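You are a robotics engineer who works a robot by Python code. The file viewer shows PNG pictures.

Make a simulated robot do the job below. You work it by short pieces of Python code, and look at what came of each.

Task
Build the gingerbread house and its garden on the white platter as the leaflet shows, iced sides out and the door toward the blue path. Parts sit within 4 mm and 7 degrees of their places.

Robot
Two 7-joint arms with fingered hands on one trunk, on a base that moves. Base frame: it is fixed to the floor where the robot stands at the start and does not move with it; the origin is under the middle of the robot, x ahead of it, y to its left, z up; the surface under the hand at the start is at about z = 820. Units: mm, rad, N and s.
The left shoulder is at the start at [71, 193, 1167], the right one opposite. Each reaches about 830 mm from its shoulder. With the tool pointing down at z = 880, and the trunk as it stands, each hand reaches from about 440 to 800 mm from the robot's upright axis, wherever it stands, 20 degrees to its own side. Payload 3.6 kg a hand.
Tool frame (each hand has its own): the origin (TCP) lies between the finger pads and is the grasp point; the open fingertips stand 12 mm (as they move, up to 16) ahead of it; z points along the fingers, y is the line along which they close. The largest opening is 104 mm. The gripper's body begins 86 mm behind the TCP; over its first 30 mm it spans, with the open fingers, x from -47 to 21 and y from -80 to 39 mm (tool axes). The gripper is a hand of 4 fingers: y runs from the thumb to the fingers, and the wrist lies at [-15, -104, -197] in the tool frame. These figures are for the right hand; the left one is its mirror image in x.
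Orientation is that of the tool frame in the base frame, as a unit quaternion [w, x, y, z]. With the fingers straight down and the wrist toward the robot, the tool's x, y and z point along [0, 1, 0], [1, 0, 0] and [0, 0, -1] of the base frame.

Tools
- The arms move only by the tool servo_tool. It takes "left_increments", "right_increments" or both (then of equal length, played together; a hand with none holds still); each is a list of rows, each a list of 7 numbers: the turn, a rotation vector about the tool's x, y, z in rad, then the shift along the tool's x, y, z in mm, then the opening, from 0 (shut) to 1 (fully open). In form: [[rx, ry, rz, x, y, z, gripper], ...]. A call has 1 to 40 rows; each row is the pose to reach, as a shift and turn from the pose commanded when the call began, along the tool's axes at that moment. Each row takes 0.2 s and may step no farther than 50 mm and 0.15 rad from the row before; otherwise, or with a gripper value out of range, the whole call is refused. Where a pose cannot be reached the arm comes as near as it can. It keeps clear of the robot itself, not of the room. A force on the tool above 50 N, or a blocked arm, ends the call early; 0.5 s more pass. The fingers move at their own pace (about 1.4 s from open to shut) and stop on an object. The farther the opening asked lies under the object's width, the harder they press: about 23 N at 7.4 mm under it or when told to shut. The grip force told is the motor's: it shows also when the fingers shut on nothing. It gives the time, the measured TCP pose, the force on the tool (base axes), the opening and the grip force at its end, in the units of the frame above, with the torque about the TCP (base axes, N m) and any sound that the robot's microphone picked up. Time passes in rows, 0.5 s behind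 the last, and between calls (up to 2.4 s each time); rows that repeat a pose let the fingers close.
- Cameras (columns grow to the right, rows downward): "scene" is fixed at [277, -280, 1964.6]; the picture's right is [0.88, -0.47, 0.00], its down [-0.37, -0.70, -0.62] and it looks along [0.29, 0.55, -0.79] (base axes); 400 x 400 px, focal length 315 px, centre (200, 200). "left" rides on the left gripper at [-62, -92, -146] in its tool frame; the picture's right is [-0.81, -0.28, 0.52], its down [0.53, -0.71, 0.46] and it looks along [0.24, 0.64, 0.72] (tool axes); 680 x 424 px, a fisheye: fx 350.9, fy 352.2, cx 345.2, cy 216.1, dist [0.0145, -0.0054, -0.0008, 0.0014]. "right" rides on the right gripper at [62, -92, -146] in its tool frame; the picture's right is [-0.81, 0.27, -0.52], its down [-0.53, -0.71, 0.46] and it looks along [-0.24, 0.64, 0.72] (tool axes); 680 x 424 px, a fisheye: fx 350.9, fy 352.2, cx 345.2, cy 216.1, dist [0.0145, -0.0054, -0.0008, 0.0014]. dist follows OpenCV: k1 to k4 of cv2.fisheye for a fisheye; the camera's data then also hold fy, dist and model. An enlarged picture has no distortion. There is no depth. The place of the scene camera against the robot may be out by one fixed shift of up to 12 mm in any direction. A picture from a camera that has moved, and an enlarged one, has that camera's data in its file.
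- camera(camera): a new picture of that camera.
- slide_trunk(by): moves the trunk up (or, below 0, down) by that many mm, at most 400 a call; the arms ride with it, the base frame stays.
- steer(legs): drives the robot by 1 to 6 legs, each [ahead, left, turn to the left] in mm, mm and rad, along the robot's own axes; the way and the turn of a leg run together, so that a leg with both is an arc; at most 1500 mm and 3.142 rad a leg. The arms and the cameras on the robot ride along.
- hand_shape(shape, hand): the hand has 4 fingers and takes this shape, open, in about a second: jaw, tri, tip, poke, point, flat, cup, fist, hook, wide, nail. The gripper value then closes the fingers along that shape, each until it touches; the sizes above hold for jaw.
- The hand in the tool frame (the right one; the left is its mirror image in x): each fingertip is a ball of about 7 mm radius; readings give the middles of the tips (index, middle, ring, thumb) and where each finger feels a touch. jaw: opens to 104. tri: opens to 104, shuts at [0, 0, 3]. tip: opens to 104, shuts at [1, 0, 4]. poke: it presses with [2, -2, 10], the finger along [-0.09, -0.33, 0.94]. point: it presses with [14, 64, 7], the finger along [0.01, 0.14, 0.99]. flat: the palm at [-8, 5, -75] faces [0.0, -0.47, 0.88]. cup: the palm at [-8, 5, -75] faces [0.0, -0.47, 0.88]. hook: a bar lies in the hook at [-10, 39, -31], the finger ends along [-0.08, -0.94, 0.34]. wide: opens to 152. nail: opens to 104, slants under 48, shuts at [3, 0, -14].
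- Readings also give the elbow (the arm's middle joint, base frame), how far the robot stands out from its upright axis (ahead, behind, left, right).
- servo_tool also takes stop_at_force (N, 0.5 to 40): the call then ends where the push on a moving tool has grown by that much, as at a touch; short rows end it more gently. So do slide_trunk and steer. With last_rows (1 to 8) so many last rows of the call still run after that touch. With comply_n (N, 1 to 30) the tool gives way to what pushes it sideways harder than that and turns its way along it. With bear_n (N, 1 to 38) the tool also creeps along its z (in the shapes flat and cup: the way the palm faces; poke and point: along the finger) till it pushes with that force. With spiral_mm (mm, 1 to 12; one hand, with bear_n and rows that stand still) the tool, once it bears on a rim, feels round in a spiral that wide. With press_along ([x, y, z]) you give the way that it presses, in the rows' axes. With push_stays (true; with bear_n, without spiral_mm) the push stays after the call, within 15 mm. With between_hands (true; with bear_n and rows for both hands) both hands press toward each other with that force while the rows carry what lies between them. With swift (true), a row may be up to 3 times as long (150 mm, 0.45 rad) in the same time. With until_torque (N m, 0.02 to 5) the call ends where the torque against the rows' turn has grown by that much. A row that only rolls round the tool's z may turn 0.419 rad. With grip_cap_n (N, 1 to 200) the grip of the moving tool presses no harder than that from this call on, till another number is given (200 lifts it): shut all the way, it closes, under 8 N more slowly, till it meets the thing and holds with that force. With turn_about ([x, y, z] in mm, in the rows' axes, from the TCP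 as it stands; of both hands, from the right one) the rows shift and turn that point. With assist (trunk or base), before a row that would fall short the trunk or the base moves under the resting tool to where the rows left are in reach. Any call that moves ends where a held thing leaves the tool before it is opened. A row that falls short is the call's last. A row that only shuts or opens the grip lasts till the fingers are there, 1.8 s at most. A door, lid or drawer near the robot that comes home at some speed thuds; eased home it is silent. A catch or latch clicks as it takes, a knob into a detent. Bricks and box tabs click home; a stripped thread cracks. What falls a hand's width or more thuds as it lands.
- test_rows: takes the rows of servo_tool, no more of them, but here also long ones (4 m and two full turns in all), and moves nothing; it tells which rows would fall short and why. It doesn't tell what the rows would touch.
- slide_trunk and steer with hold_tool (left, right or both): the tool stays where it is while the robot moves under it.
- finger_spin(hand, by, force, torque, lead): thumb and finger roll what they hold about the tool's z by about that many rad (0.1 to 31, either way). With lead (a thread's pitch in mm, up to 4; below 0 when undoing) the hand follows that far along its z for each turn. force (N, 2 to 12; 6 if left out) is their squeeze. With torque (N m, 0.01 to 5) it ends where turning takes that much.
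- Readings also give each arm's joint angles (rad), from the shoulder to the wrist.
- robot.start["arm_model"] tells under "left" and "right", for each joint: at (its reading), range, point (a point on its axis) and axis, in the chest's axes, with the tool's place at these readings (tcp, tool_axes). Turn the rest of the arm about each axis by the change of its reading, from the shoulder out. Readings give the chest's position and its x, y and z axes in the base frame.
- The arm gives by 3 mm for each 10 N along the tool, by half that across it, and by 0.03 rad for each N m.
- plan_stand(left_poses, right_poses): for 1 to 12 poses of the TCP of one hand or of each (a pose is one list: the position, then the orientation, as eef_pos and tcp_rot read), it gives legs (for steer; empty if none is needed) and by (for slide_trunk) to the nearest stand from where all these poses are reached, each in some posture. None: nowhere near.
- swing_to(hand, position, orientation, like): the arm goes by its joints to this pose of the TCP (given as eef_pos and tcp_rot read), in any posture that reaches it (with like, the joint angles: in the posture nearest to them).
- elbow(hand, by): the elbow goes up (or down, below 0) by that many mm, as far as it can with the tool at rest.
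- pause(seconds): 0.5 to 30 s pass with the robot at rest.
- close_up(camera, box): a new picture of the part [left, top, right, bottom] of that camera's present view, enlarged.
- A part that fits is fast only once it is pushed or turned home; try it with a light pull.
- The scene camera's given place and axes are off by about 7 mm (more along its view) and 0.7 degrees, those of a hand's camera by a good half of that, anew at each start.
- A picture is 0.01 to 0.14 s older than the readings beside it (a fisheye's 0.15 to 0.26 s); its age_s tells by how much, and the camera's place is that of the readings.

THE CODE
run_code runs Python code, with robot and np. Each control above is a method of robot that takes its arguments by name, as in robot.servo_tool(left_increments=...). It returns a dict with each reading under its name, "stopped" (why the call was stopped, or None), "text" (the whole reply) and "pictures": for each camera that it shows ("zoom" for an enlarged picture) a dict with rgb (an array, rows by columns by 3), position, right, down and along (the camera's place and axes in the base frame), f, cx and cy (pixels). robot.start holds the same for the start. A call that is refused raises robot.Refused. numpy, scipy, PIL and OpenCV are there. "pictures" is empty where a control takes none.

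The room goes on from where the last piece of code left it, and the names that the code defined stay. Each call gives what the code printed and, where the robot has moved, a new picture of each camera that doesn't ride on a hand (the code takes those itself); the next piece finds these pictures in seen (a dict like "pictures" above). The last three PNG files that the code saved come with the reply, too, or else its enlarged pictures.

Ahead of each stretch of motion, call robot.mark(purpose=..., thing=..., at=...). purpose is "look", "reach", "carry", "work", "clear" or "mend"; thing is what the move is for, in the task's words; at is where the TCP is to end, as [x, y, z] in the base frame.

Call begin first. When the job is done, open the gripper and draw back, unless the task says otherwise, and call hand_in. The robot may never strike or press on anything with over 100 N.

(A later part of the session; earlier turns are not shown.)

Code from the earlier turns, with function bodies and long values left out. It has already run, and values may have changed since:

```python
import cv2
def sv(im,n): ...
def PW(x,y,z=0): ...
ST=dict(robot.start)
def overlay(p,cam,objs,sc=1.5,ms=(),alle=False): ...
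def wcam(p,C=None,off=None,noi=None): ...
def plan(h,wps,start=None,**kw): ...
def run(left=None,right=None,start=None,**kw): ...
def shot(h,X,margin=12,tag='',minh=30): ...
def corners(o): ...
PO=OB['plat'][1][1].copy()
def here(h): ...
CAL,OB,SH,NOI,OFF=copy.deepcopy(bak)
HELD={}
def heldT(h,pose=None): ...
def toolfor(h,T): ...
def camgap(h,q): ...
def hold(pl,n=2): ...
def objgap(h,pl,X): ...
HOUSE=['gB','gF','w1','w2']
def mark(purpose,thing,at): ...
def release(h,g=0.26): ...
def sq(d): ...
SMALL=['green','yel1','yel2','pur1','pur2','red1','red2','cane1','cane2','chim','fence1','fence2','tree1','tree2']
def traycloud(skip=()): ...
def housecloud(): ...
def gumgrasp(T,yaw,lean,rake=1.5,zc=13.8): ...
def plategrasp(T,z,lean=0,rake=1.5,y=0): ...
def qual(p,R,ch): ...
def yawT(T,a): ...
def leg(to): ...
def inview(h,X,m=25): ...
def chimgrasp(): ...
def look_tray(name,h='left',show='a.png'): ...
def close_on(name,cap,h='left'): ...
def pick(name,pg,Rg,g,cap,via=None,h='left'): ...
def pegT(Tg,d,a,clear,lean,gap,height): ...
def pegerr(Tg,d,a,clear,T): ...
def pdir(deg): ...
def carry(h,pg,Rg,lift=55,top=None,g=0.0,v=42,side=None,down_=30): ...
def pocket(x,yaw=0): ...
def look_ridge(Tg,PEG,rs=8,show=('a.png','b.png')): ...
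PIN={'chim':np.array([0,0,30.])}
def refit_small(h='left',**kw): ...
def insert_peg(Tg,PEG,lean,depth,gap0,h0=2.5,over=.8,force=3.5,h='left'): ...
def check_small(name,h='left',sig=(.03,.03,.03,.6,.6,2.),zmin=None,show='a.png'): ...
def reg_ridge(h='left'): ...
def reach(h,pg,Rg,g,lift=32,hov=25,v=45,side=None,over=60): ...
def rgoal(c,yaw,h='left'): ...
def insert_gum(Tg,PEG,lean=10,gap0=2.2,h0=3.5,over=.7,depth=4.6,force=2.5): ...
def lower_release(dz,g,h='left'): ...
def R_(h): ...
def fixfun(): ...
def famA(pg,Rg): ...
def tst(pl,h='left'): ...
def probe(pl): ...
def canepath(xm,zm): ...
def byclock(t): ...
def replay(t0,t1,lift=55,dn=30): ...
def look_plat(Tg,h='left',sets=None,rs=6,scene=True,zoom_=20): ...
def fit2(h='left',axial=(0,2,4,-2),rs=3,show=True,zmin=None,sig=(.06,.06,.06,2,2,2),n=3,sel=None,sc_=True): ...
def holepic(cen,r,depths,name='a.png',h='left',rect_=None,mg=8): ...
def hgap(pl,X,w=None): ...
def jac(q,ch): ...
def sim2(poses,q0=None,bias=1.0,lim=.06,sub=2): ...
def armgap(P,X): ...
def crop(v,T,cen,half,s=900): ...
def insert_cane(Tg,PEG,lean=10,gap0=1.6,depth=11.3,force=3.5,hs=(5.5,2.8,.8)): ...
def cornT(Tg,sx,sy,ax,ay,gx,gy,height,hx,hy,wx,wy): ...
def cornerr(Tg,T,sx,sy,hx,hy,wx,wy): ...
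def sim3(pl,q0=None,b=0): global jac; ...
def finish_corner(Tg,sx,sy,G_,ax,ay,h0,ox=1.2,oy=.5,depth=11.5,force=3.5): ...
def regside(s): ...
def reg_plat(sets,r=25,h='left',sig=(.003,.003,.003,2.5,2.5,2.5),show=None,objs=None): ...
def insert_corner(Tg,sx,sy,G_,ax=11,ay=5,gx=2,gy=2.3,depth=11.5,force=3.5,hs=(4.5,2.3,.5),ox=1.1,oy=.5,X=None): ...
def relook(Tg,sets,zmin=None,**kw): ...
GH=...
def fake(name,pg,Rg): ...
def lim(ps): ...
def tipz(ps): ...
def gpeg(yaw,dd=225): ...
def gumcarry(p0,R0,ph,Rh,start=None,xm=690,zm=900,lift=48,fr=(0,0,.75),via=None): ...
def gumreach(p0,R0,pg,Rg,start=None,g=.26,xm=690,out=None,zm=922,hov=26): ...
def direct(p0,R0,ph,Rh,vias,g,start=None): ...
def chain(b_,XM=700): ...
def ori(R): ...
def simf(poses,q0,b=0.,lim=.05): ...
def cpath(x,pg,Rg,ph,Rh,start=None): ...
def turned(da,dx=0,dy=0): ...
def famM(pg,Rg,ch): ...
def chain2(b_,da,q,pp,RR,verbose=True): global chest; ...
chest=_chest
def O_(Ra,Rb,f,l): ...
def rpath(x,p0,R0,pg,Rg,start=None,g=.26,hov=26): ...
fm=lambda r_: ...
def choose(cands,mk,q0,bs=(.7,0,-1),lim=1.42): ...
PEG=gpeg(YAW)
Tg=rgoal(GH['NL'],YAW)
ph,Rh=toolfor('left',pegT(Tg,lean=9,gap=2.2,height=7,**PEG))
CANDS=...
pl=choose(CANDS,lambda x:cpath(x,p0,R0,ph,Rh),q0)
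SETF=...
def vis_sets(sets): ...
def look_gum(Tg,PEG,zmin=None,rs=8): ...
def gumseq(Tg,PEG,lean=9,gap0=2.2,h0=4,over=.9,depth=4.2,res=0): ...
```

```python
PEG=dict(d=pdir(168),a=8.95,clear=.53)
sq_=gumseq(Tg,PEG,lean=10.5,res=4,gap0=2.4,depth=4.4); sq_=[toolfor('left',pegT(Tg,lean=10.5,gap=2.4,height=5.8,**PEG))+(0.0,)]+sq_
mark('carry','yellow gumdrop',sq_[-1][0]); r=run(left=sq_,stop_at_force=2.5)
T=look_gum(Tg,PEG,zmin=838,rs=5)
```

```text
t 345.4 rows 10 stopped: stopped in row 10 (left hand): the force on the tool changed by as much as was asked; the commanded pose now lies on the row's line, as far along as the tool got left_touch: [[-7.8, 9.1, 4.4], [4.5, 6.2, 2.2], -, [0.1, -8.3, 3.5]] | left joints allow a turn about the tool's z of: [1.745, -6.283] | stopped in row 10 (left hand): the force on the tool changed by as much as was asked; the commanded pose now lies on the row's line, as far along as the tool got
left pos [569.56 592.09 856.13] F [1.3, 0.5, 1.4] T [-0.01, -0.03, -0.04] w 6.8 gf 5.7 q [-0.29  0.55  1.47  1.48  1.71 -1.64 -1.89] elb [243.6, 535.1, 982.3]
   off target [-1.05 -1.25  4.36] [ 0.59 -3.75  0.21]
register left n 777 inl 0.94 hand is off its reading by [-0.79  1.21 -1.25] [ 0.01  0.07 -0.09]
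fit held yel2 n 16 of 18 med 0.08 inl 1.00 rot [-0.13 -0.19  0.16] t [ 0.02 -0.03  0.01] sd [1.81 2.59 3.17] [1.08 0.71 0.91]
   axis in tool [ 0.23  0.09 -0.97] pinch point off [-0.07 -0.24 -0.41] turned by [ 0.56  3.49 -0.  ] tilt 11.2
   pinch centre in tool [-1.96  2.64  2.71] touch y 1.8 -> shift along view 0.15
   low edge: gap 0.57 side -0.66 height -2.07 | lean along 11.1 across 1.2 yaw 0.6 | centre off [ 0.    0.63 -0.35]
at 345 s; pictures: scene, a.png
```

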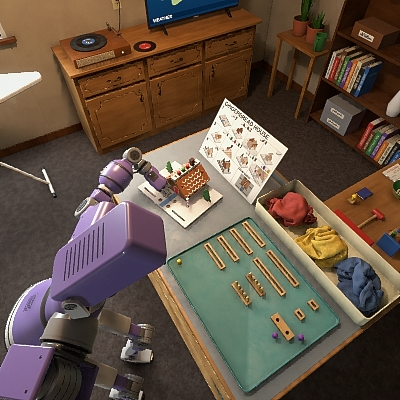

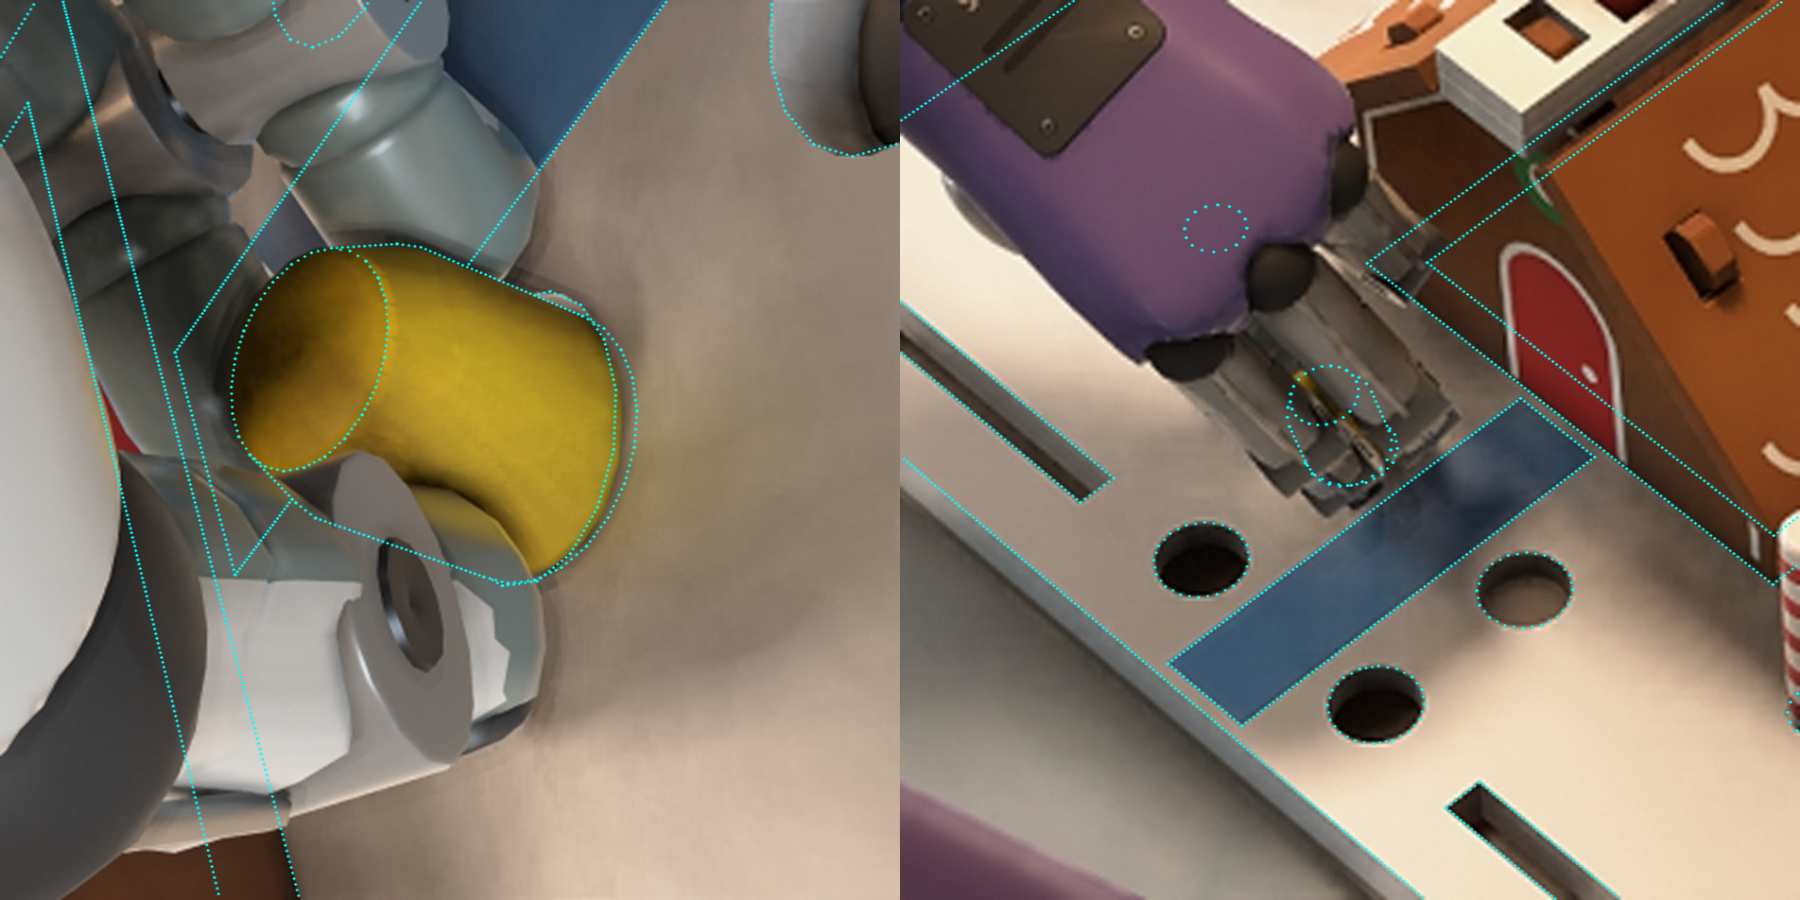

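```python
st=[(9.5,.9,-2.4),(8,.8,-3.1),(6.5,.7,-3.9),(5.2,.7,-4.6)]
Tg=(yawT(Tg,.6)[0],Tg[1]); sq_=[toolfor('left',pegT(Tg,lean=l,gap=g,height=z,**PEG))+(0.0,) for l,g,z in st]
print([lim((p_[0],p_[1],.1)) for p_ in sq_],[round(tipz((p_[0],p_[1],.1)),1) for p_ in sq_])
r=run(left=sq_,stop_at_force=2.5)
T=look_gum(Tg,PEG,zmin=837.6,rs=5)
```

```text
['r2 9', 'r2 7', 'r2 6', 'r2 4'] [np.float64(3.7), np.float64(2.8), np.float64(1.9), np.float64(1.1)]
t 346.9 rows 4 stopped: stopped in row 4 (left hand): the force on the tool changed by as much as was asked; the commanded pose now lies on the row's line, as far along as the tool got left_touch: [[-9.4, 9.1, 5.9], [3.8, 6.4, 3.3], -, [-1.9, -7.4, 1.8]] | left joints allow a turn about the tool's z of: [1.745, -6.283] | stopped in row 4 (left hand): the force on the tool changed by as much as was asked; the commanded pose now lies on the row's line, as far along as the tool got
left pos [571.19 592.77 853.92] F [0.2, 0.1, 0.8] T [-0.03, 0.01, -0.02] w 5.7 gf 6.5 q [-0.29  0.61  1.45  1.41  1.72 -1.67 -1.85] elb [256.4, 542.4, 990.4]
   off target [ 0.3  -0.49  2.37] [-0.03 -1.56  0.26]
register left n 758 inl 0.94 hand is off its reading by [-0.29  0.25 -0.9 ] [ 0.02  0.06 -0.12]
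fit held yel2 n 21 of 22 med 0.22 inl 0.95 rot [ 0.03  0.02 -0.01] t [ 0.   -0.   -0.01] sd [1.04 2.21 3.07] [1.03 0.73 0.9 ]
   axis in tool [ 0.23  0.09 -0.97] pinch point off [-0.56 -0.17 -0.37] turned by [-0.65 -0.13  1.51] tilt 6.8
   pinch centre in tool [-2.55  2.48  2.42] touch y 2.53 -> shift along view 0.64
   low edge: gap 0.84 side 0.53 height -3.56 | lean along 6.7 across -0.4 yaw -1.5 | centre off [ 0.14 -0.56 -2.51]
at 347 s; pictures: scene, a.png
```

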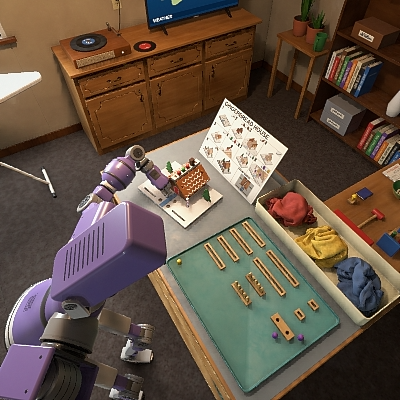

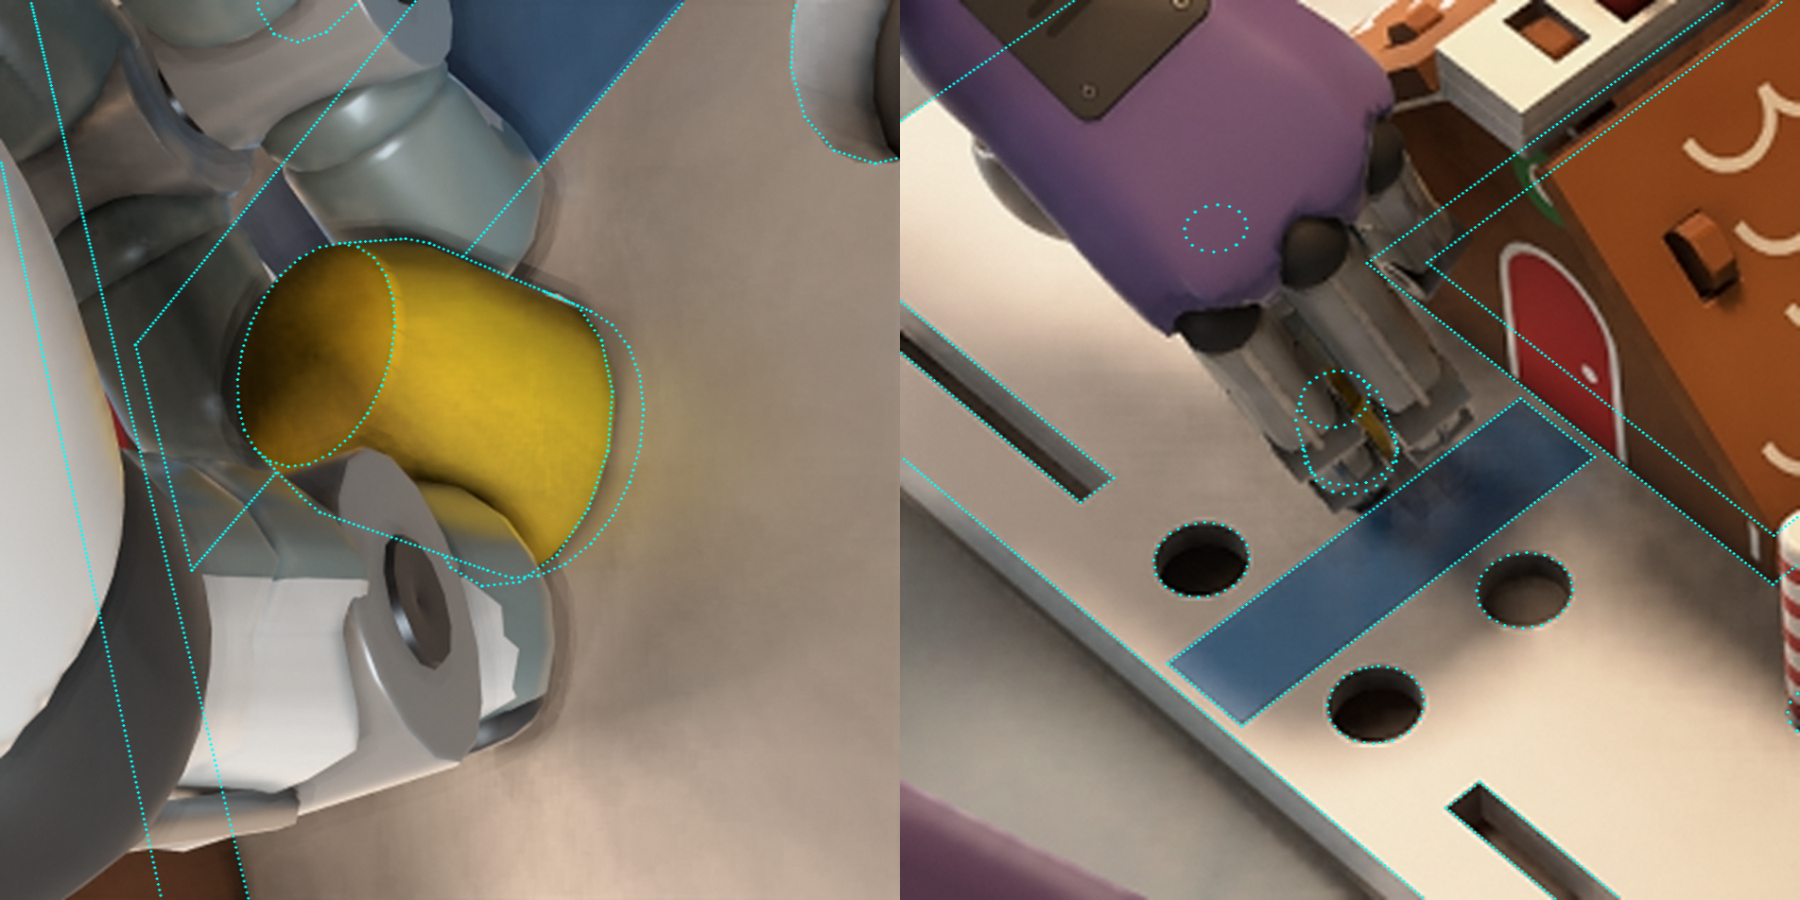

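```python
mark('clear','yellow gumdrop',here('left')[0]+[0,0,32]); release('left',.24)
GD=7.3
OB['yel2']=('gum',(np.eye(3),GH['NL']-[0,0,GD])); HOUSE.append('yel2'); HX=housecloud()
reg_plat(vis_sets(SETF)); check_small('yel2',zmin=838)
```

```text
released: w 29.2 touch [None, None, None, [-3.6, -27.4, 12.0]] F [-0.9, 1.2, 0.8]
register left n 789 inl 0.93 hand is off its reading by [-0.22  0.18 -0.85] [ 0.01  0.01 -0.14]
fit yel2 n 57 of 61 med 0.35 inl 0.86 rot [-0.02  0.38  0.06] t [0.5  0.53 0.58] sd [0.47 0.41 1.63] [0.46 0.3  0.33]
   yel2 off its place by [0.63 0.35 0.58] tilt 0.4
at 348 s; pictures: scene, a.png
```

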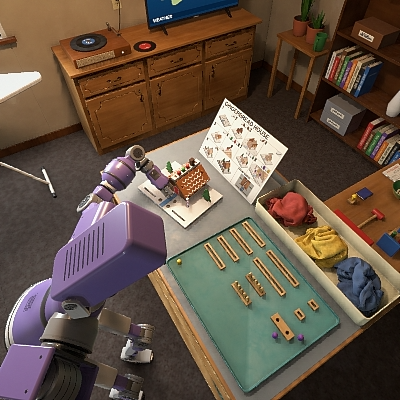

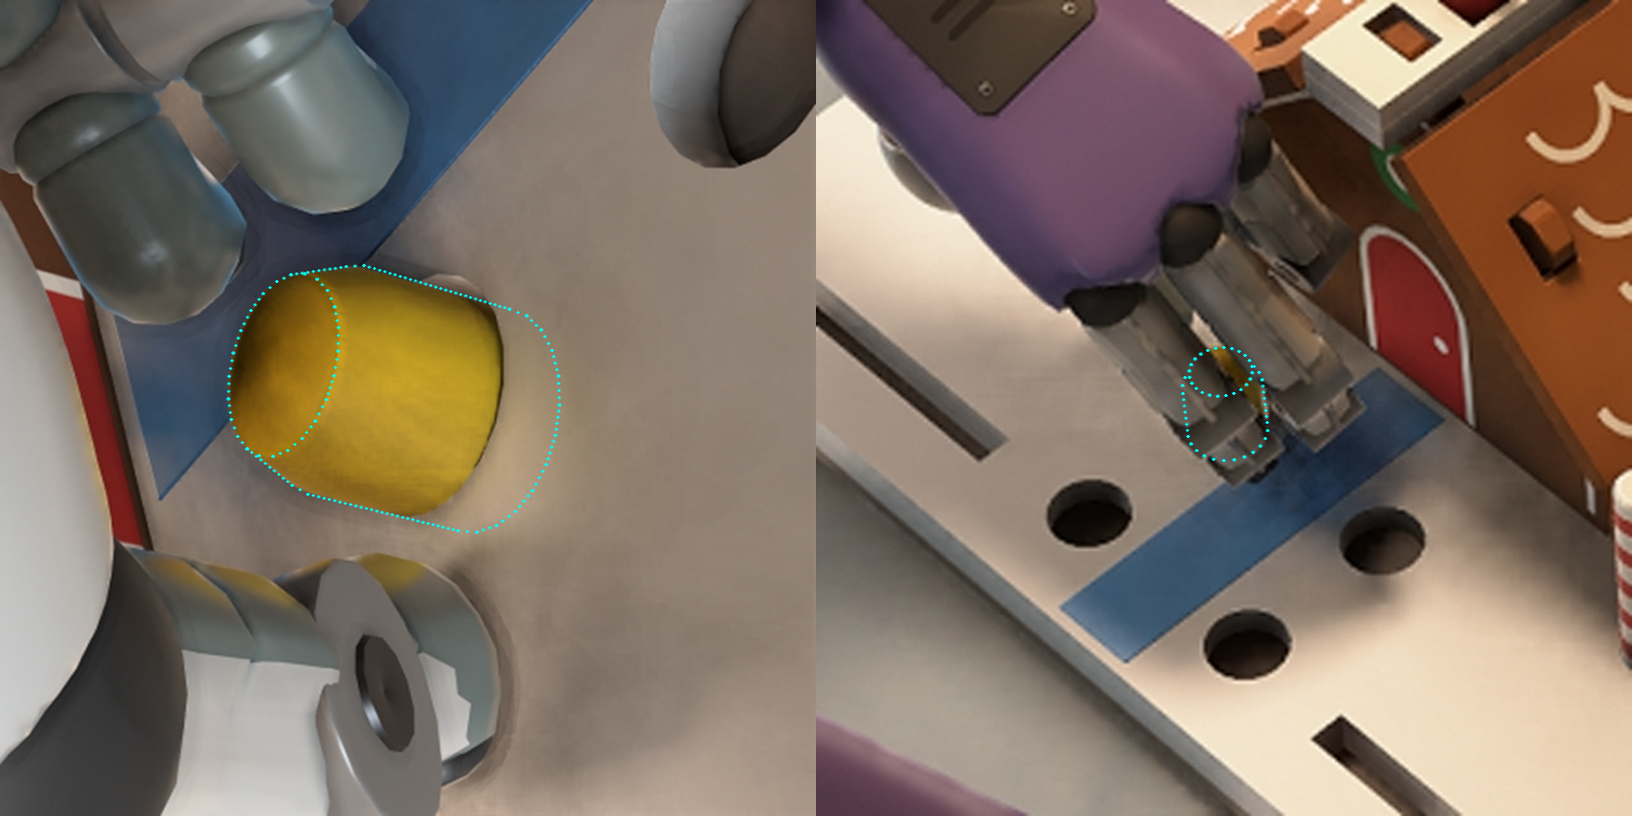

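```python
GD=7.0; OB['yel2']=('gum',(np.eye(3),GH['NL']-[0,0,GD])); HX=housecloud()
p0,R0=here('left'); q0=np.array(ST['left_joint angles']); CH=chest(); AX=np.vstack([traycloud(),HX])
pg,Rg=gumgrasp(OB['pur1'][1],-88,25,rake=-1,zc=15); print('grasp gap',hgap([(pg,Rg,.26)],traycloud(['pur1'])))
for x in([700,905,0,.3,.8,0,0,0],[680,900,0,.3,.8,0,0,0],[680,890,0,.3,.8,0,0,0],[680,890,.5,1,1,0,0,0],[680,890,0,.3,.8,4,6,3],[650,890,0,.3,.8,0,0,0]):
    pl0=rpath(x,p0,R0,pg,Rg); print(x,*[fm(simf(pl0+[(pg,Rg)],q0,b)) for b in(.7,0,-1)],min(hgap(pl0,AX[::2])[2:]))
```

```text
grasp gap [11]
[700, 905, 0, 0.3, 0.8, 0, 0, 0] (q1 1.18 mq2 1.02 mg 0.31 ez 938) (q1 1.22 mq2 1.11 mg 0.31 ez 949) (q1 1.28 mq2 1.25 mg 0.32 ez 966) 14
[680, 900, 0, 0.3, 0.8, 0, 0, 0] (q1 1.17 mq2 0.97 mg 0.31 ez 936) (q1 1.21 mq2 1.06 mg 0.31 ez 946) (q1 1.27 mq2 1.19 mg 0.32 ez 962) 14
[680, 890, 0, 0.3, 0.8, 0, 0, 0] (q1 1.15 mq2 0.93 mg 0.31 ez 933) (q1 1.20 mq2 1.01 mg 0.31 ez 944) (q1 1.26 mq2 1.13 mg 0.32 ez 959) 14
[680, 890, 0.5, 1, 1, 0, 0, 0] (q1 1.16 mq2 0.98 mg 0.30 ez 933) (q1 1.20 mq2 1.06 mg 0.31 ez 944) (q1 1.26 mq2 1.18 mg 0.32 ez 960) 14
[680, 890, 0, 0.3, 0.8, 4, 6, 3] (q1 1.11 mq2 0.80 mg 0.29 ez 923) (q1 1.16 mq2 0.87 mg 0.29 ez 933) (q1 1.21 mq2 0.97 mg 0.29 ez 948) 14
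[650, 890, 0, 0.3, 0.8, 0, 0, 0] (q1 1.14 mq2 0.89 mg 0.25 ez 930) (q1 1.19 mq2 0.96 mg 0.25 ez 941) (q1 1.25 mq2 1.08 mg 0.25 ez 956) 14
at 348 s; pictures: none, as the robot has not moved
```

```python
pl0=rpath([675,892,0,.3,.8,0,0,0],p0,R0,pg,Rg); d=sim2(pl0+[(pg,Rg)],bias=0); hg=hgap(pl0,AX[::2]); t_=tst(pl0+[(pg,Rg,.26)])
print(sq(d),hg,[armgap(P,AX[::3]) for P in d['P'][::3]],t_); assert min(hg[2:])>=12 and t_.startswith('every')
mark('reach','purple gumdrop',pg); run(left=pl0)
look_tray('pur1')
```

```text
q [ 1.2   0.35 -0.69  1.63  0.46 -1.24 -0.32] err 0.0 marg 0.31 step 0.26 cam 48 q6 1.15 elb 944 ext (328, 489) [9, 18, 31, 44, 50, 55, 74, 58, 53, 51, 53, 58, 42, 39, 40, 43, 51, 51, 35, 19, 14, 14, 14] [116, 123, 112, 134, 115, 77, 63, 56] every row is in reach
t 353.2 rows 23 stopped: None left_mean force: [-0.09, -0.32, 0.41] | right_mean force: [0.07, -0.11, 0.0] | left joints allow a turn about the tool's z of: [1.745, -2.967]
left pos [ 640.82 -137.31  868.82] F [-0.1, -1.2, 0.3] T [0.0, -0.02, 0.0] w 26.0 gf 0.0 q [ 1.24  0.35 -0.68  1.67  0.48 -1.31 -0.3 ] elb [500.6, 227.1, 953.5]
   off target [-1.38  0.09  1.84] [-0.06 -0.04  0.2 ]
register left n 79 inl 0.96 hand is off its reading by [-1.84 -0.96 -0.48] [ 0.    0.01 -0.  ]
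fit pur1 (with ) n 79 of 82 med 0.37 inl 0.95 rot [-0. -0.  0.] t [ 0. -0. -0.] sd [0.01 0.01 0.01] [0.07 0.05 0.01]
at 353 s; pictures: scene, a.png
```

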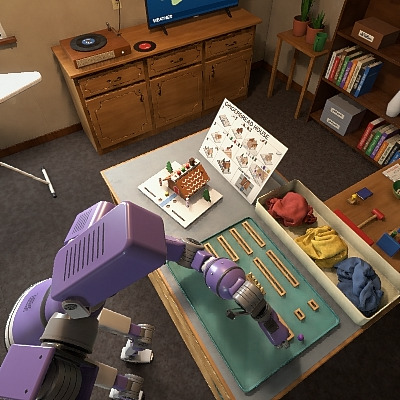

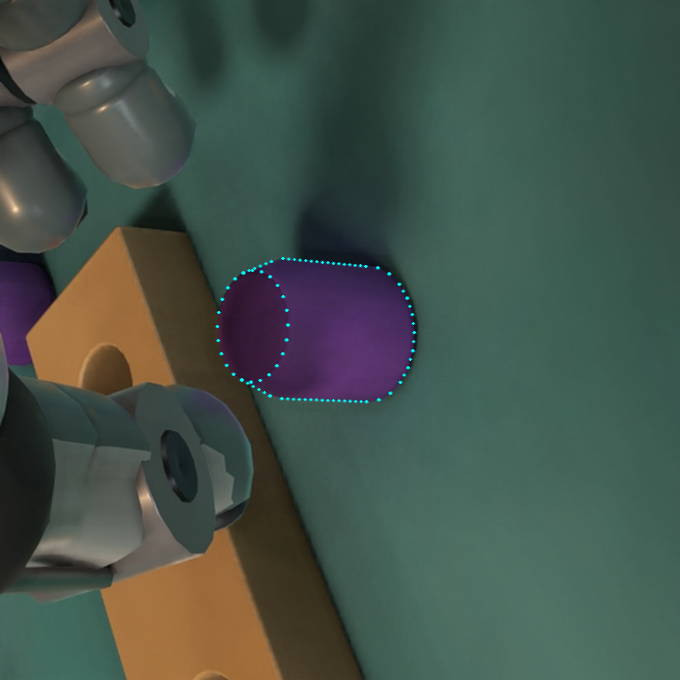

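```python
pg,Rg=gumgrasp(OB['pur1'][1],-88,25,rake=-1,zc=15); pg=pg-np.array([.7,0,0]); PIN['pur1']=np.array([0,0,15.])
pick('pur1',pg,Rg,.26,7)
T=refit_small(); print(T)
p0,R0=here('left'); q0=np.array(ST['left_joint angles']); CH=chest()
YAW=-90; PEG=dict(d=pdir(168),a=8.95,clear=.53); Tg=rgoal(GH['NR'],YAW); ph,Rh=toolfor('left',pegT(Tg,lean=7,gap=2.4,height=7,**PEG))
def cpath(x,pg,Rg,ph,Rh,start=None,via=None):
    x3,z3,f2,f3,f4,l2,l3,l4=x
    w=[(pg+[0,0,20],Rg,0,5),(pg+[0,10,48],Rg,0,22),(np.array([.5*(pg[0]+x3),45,max(908,.5*(z3+900))]),O_(Rg,Rh,f2,l2),0,60),(np.array([x3,270,z3]),O_(Rg,Rh,f3,l3),0,90),(PW(-150,-105,78) if via is None else via,O_(Rg,Rh,f4,l4),0,60),(ph+[0,0,30]-pdir(0)*16,Rh,0,22),(ph,Rh,0)]
    return hold(plan('left',w,start=start,v=42,w=.12,acc=2.5,dec=3))
pl=choose(CANDS,lambda x:cpath(x,p0,R0,ph,Rh),q0)
AY=np.vstack([traycloud(['pur1']),HX]); d=sim2(pl,bias=0); print(sq(d),hgap(pl,AY[::2],12),objgap('left',pl,AY),[armgap(P,AY[::3]) for P in d['P'][::2]],tst(pl))
```

```text
t 354.5 rows 5 stopped: None left_touch: [[-12.8, 21.0, 12.0], -, -, -] | left joints allow a turn about the tool's z of: [1.745, -2.793]
left pos [ 644.91 -137.99  840.03] F [-0.3, -0.5, 0.8] T [0.02, 0.02, 0.02] w 26.0 gf 0.1 q [ 1.2   0.35 -0.69  1.62  0.47 -1.24 -0.33] elb [493.8, 225.6, 945.3]
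   off target [ 3.4  -0.59 -0.96] [ 0.06  0.16 -0.04]
closed t 355.6 touch [[-8.8, 9.0, 7.0], [4.4, 6.6, 3.6], None, [-0.3, -8.8, 3.0]] w 10.5 gf 6.8 F [-0.2, -0.7, 1.8]
fit held pur1 n 36 of 43 med 0.16 inl 1.00 rot [-0.1   0.01  0.07] t [ 0.02 -0.02 -0.03] sd [0.69 0.55 2.75] [0.78 0.57 0.76]
   axis in tool [ 0.41 -0.   -0.91] pinch point off [-0.21  0.64 -0.2 ] turned by [-0.34  1.11  2.58] tilt 1.2
   pinch centre in tool [0.4  1.5  3.58] touch y 1.85 -> shift along view 0.08
(array([[ 1.  ,  0.04, -0.01],
       [-0.04,  1.  , -0.01],
       [ 0.01,  0.01,  1.  ]]), array([ 646.68, -139.5 ,  822.04]))
    [720, 925, 0.3, 0.8, 1, 0, 0, 0] (q1 -0.24 mq2 1.12 mg 0.36 ez 968) (q1 -0.32 mq2 1.21 mg 0.36 ez 982) (q1 -0.41 mq2 1.36 mg 0.36 ez 1000) OK
q [-0.32  0.53  1.38  1.69  1.71 -1.55 -1.97] err 0.0 marg 0.36 step 0.28 cam 62 q6 1.0 elb 948 ext (338, 455) [13, 34, 48, 50, 37, 32, 33, 36, 57, 73, 76, 76, 75, 76, 87, 66, 49, 45, 37, 26, 17, 15, 15, 15] [13, 24, 39, 45, 34, 25, 29, 33, 60, 69, 71, 72, 71, 73, 86, 76, 54, 42, 40, 37, 29, 25, 25, 25] [50, 59, 76, 109, 112, 131, 127, 125, 124, 119, 97, 92] every row is in reach
at 356 s; pictures: scene, a.png
```

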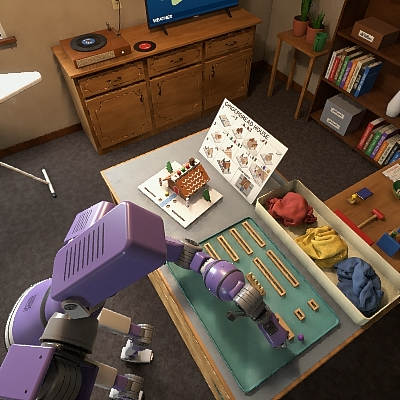

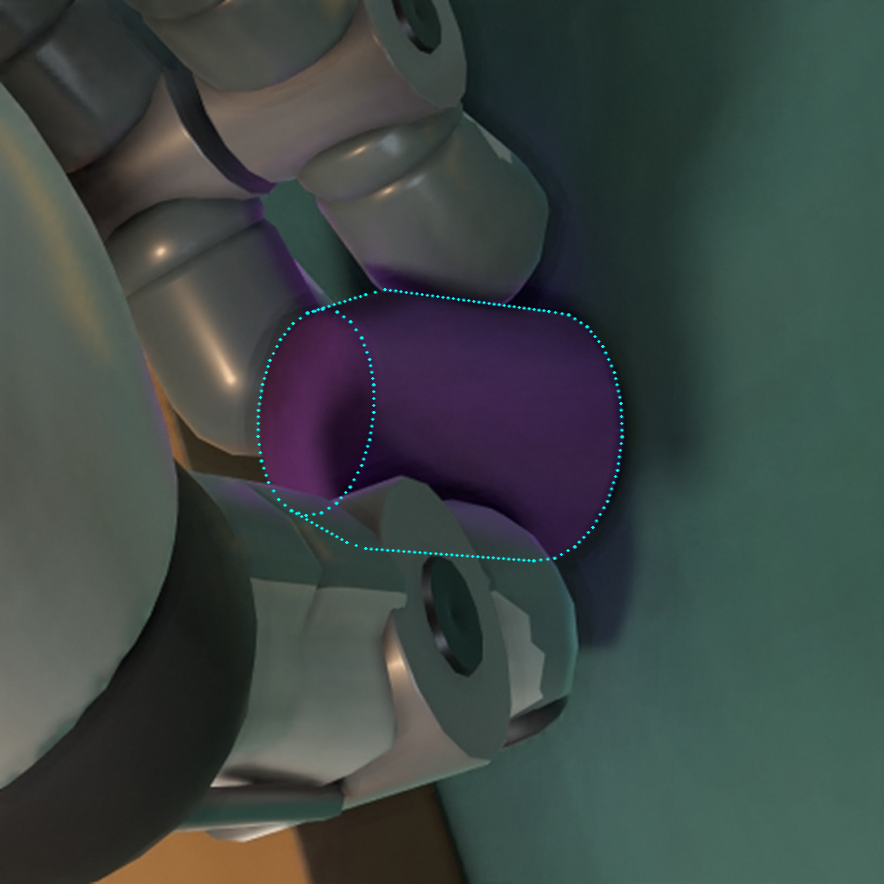

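```python
PEG=dict(d=pdir(148),a=8.95,clear=.53); ph,Rh=toolfor('left',pegT(Tg,lean=7,gap=2.4,height=7,**PEG))
pl=choose(CANDS,lambda x:cpath(x,p0,R0,ph,Rh),q0); hg=hgap(pl,AY[::2],12); print(hg); assert min(hg)>=10
mark('carry','purple gumdrop',ph); run(left=pl)
print('camgap',camgap('left',np.array(ST['left_joint angles'])),ST['left_fingertips'])
T=look_gum(Tg,PEG)
```

```text
[720, 925, 0.3, 0.8, 1, 0, 0, 0] (q1 -0.24 mq2 1.11 mg 0.37 ez 969) (q1 -0.32 mq2 1.20 mg 0.39 ez 983) (q1 -0.41 mq2 1.36 mg 0.39 ez 1002) OK
[13, 34, 48, 50, 37, 32, 33, 36, 58, 73, 76, 76, 75, 76, 87, 65, 49, 45, 37, 26, 17, 15, 15, 15]
t 360.6 rows 24 stopped: None left_mean force: [0.18, -0.07, -0.14] | left_touch: [[-7.1, 8.3, 4.6], [5.3, 7.0, 2.3], -, [0.0, -7.9, 1.8]] | right_mean force: [0.33, -0.13, 0.2] | left joints allow a turn about the tool's z of: [1.92, -6.283]
left pos [587.01 544.77 862.95] F [0.9, 0.3, -1.2] T [0.01, 0.02, 0.01] w 10.4 gf 5.4 q [-0.29  0.55  1.39  1.63  1.73 -1.59 -1.98] elb [239.9, 531.8, 980.8]
   off target [ 1.63  2.65 -0.32] [ 0.08  0.   -0.33]
camgap 72.71255875213261 [[-9.8, 12.1, 4.4], [9.8, 11.1, 4.2], [24.9, -3.9, -65.5], [-0.7, -13.9, 3.5]]
register left n 557 inl 0.93 hand is off its reading by [-0.6   0.3  -0.73] [-0.17 -0.02 -0.11]
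fit held pur1 n 36 of 40 med 0.21 inl 1.00 rot [ 0.16 -0.04 -0.03] t [ 0.07 -0.05 -0.04] sd [0.89 0.47 2.63] [0.71 0.57 0.56]
   axis in tool [ 0.33  0.05 -0.94] pinch point off [ 0.06  0.72 -0.43] turned by [1.71 4.45 3.89] tilt 11.4
   pinch centre in tool [0.39 2.28 3.23] touch y 2.02 -> shift along view 0.06
   low edge: gap 3.69 side -3.45 height 5.91 | lean along 10.7 across 3.9 yaw -3.0 | centre off [4.32 1.23 7.56]
at 361 s; pictures: scene, a.png
```

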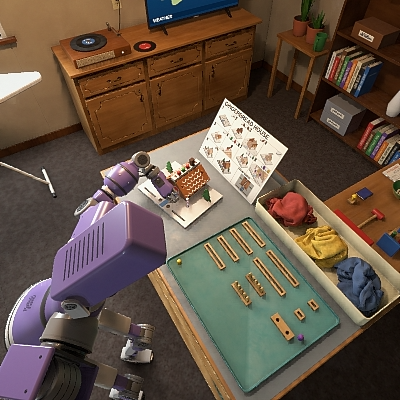

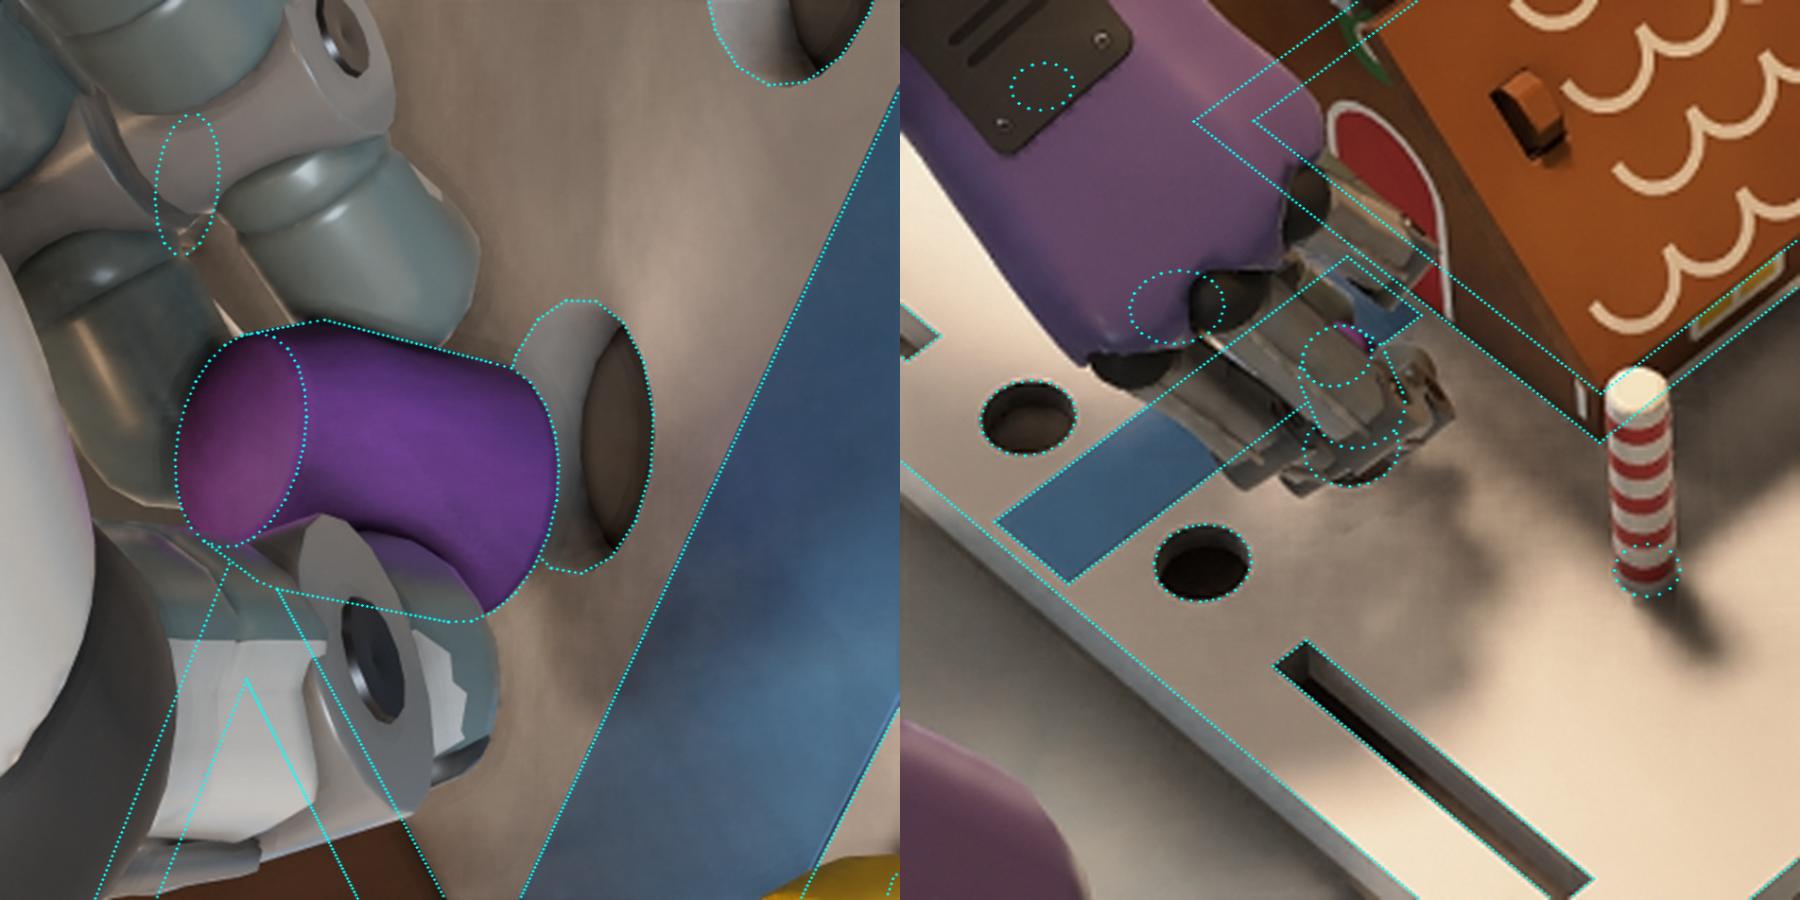

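```python
def tipz(ps):
    F=np.array(ST['left_fingertips'])[[0,1,3]]; return round(float(((F@ps[1].T+ps[0])[:,2]).min()-8-PO[2]),1)
Tg=(yawT(Tg,-3)[0],Tg[1])
for dy in(0,4):
 for dd_ in(130,145,160):
  P2=dict(d=pdir(dd_),a=8.95,clear=.53)
  for res in(2,4):
    sq_=gumseq(yawT(Tg,dy),P2,lean=9.5,res=res,over=.5,depth=4); e=sq_[-1]
    print(dy,dd_,res,[lim((p_[0],p_[1],.1)) for p_ in sq_[::2]],lim((e[0],e[1],.24)),'tipz',[tipz(p_) for p_ in sq_[4:]])
```

```text
0 130 2 ['r1 13', 'r1 14', 'r1 16', 'r1 12', 'r1 10'] r1 10 tipz [2.2, 1.6, 0.9, -0.1, -0.7]
0 130 4 ['r1 13', 'r1 14', 'r1 16', 'r1 13', 'r1 11'] r1 11 tipz [2.2, 1.7, 1.0, 0.1, -0.5]
0 145 2 ['r1 14', 'r1 15', 'r1 18', 'r1 13', 'r1 10'] r1 10 tipz [1.6, 1.2, 0.6, -0.2, -0.9]
0 145 4 ['r1 14', 'r1 15', 'r1 18', 'r1 14', 'r1 12'] r1 12 tipz [1.6, 1.2, 0.6, -0.1, -0.8]
0 160 2 ['r1 15', 'r1 16', 'r1 18', 'r1 14', 'r1 10'] r1 10 tipz [1.1, 0.8, 0.3, -0.4, -1.0]
0 160 4 ['r1 15', 'r1 16', 'r1 18', 'r1 15', 'r1 12'] r1 12 tipz [1.1, 0.7, 0.3, -0.4, -1.0]
4 130 2 ['r1 12', 'r1 12', 'r1 14', 'r1 10', 'r1 8'] r1 8 tipz [2.3, 1.7, 0.9, -0.0, -0.7]
4 130 4 ['r1 12', 'r1 12', 'r1 14', 'r1 11', 'r1 9'] r1 9 tipz [2.3, 1.8, 1.1, 0.2, -0.5]
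4 145 2 ['r1 13', 'r1 14', 'r1 16', 'r1 12', 'r1 8'] r1 8 tipz [1.7, 1.3, 0.6, -0.2, -0.8]
4 145 4 ['r1 13', 'r1 14', 'r1 16', 'r1 13', 'r1 10'] r1 10 tipz [1.7, 1.3, 0.7, -0.1, -0.7]
4 160 2 ['r1 14', 'r1 15', 'r1 17', 'r1 12', 'r1 8'] r1 8 tipz [1.2, 0.9, 0.4, -0.3, -0.9]
4 160 4 ['r1 14', 'r1 15', 'r1 17', 'r1 14', 'r1 11'] r1 11 tipz [1.2, 0.9, 0.4, -0.3, -0.9]
at 361 s; pictures: none, as the robot has not moved
```

```python
PEG=dict(d=pdir(132),a=8.95,clear=.53)
st=[(9.5,2.3,5),(9.5,2.3,3.2),(9.5,2.3,1.2),(9.5,2.0,-.7),(9.5,.7,-1.3),(9,-.4,-1.7),(6.5,-.4,-2.0),(3.5,-.1,-2.4),(1,.3,-2.8),(0,.45,-3.2)]
sq_=[toolfor('left',pegT(Tg,lean=l,gap=g,height=z,**PEG))+(0.0,) for l,g,z in st]
print([lim((p_[0],p_[1],.1)) for p_ in sq_],[tipz(p_) for p_ in sq_])
mark('carry','purple gumdrop',sq_[-1][0]); r=run(left=sq_,stop_at_force=3)
T=look_gum(Tg,PEG,zmin=837.6,rs=5)
```

```text
['r1 13', 'r1 13', 'r1 14', 'r1 14', 'r1 15', 'r1 16', 'r1 14', 'r1 11', 'r1 9', 'r1 8'] [8.9, 7.1, 5.1, 3.2, 2.6, 2.1, 1.7, 1.0, 0.3, -0.2]
t 362.9 rows 10 stopped: None left_touch: [[-9.3, 10.1, 6.4], [5.3, 6.0, 2.5], -, [-1.2, -8.2, 3.5]] | left joints allow a turn about the tool's z of: [1.745, -6.283]
left pos [586.61 541.38 855.09] F [0.5, 0.3, 1.2] T [-0.02, 0.01, 0.02] w 10.0 gf 5.0 q [-0.31  0.66  1.32  1.53  1.74 -1.66 -1.86] elb [268.6, 546.2, 996.0]
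   off target [ 0.53 -1.61  3.04] [-0.13 -0.07  0.1 ]
register left n 476 inl 0.63 hand is off its reading by [-0.77  1.78 -1.49] [-0.3  -0.25  0.19]
fit held pur1 n 17 of 18 med 0.17 inl 1.00 rot [-0.02  0.31 -0.12] t [-0.03 -0.01 -0.03] sd [1.12 2.24 3.15] [0.92 0.86 0.9 ]
   axis in tool [ 0.37  0.06 -0.93] pinch point off [ 0.28 -0.16 -0.3 ] turned by [ 0.34 -2.23  1.5 ] tilt 1.9
   pinch centre in tool [0.64 2.17 3.  ] touch y 2.71 -> shift along view 0.49
   low edge: gap 0.13 side -0.01 height -1.31 | lean along -1.8 across -0.6 yaw -1.1 | centre off [-0.27  0.31 -1.59]
at 363 s; pictures: scene, a.png
```

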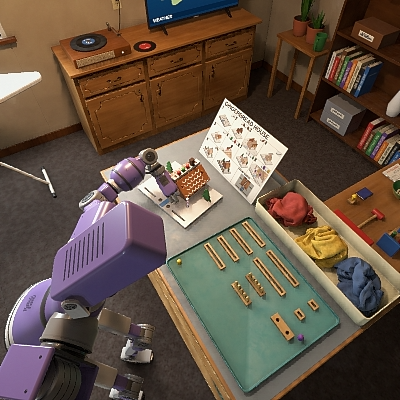

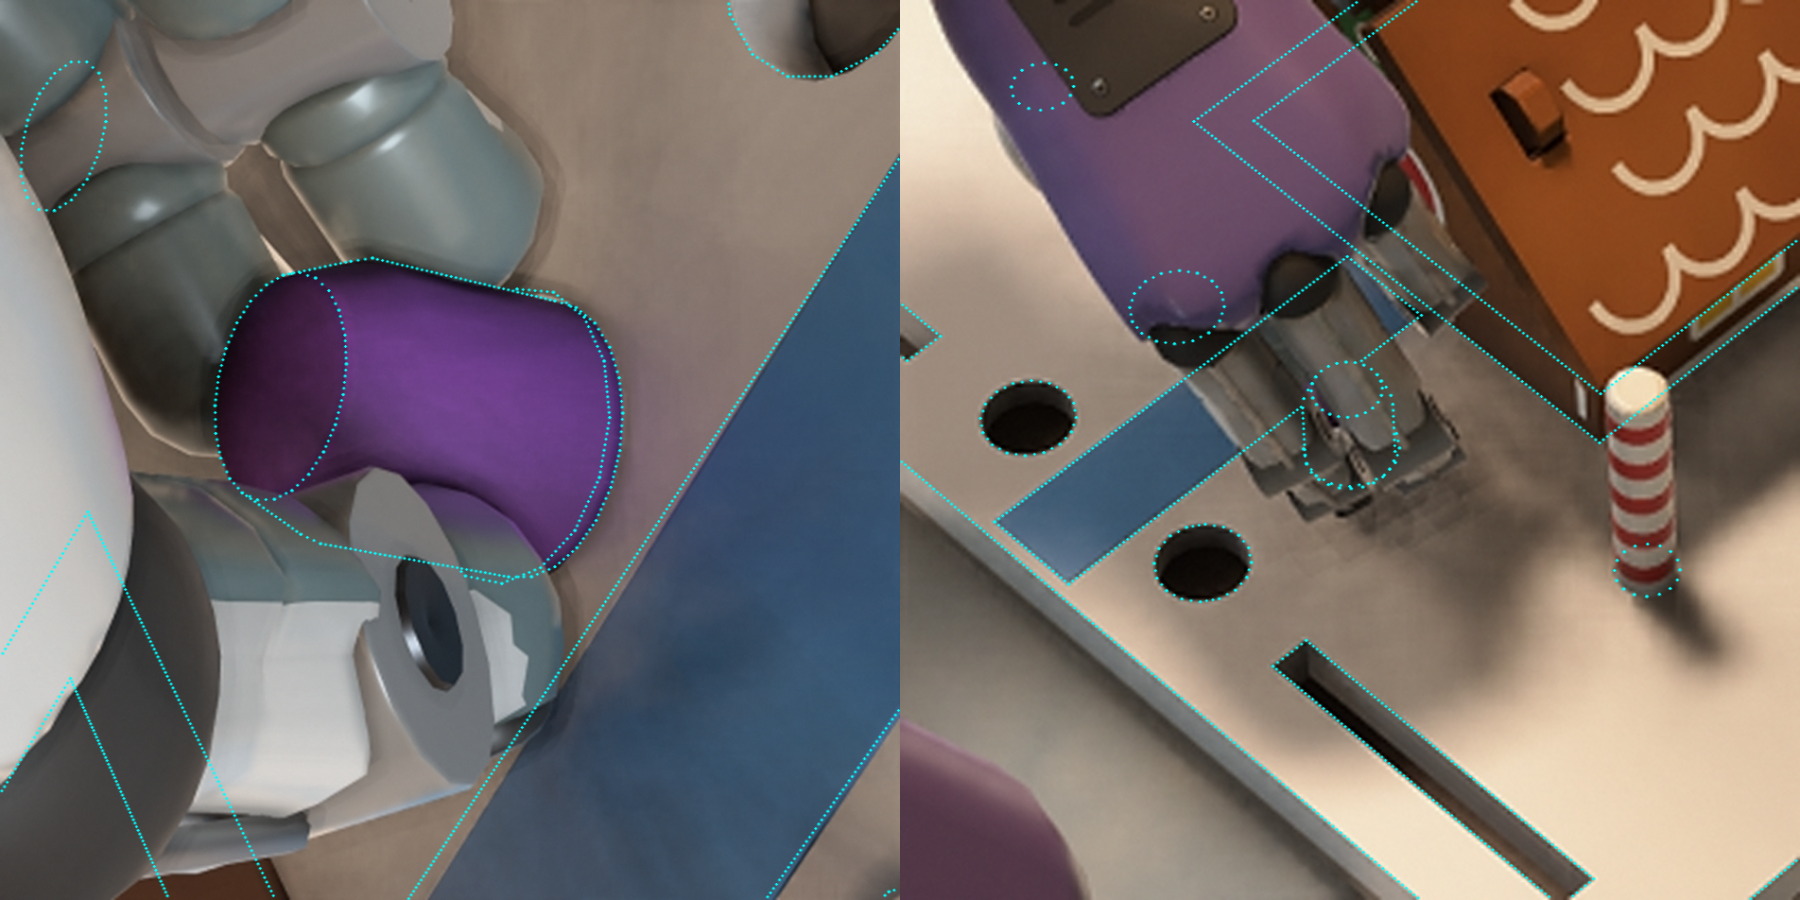

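```python
reg_plat([[PW(x,y,0) for x in(-165,-65) for y in(-60,60)],[PW(x,y,0) for x in(-165,-110) for y in(-140,-10)],[PW(x,y,0) for x in(-165,-110) for y in(10,140)]],r=30,show='b.png',sig=(.002,.002,.002,2.5,2.5,2.5))
print(ST['left_contact_force'],ST['left_touch'],ST['left_fingertips'])
holepic(GH['NR'],9.49,(0,),name='a.png',mg=10)
```

```text
register left n 725 inl 0.65 hand is off its reading by [-0.69  1.79 -1.71] [-0.26 -0.14  0.21]
[0.5, 0.3, 1.2] [[-9.3, 10.1, 6.4], [5.3, 6.0, 2.5], None, [-1.2, -8.2, 3.5]] [[-9.8, 12.1, 4.4], [9.8, 11.1, 4.2], [25.5, -5.0, -63.8], [-0.7, -13.9, 3.5]]
at 363 s; pictures: a.png
```

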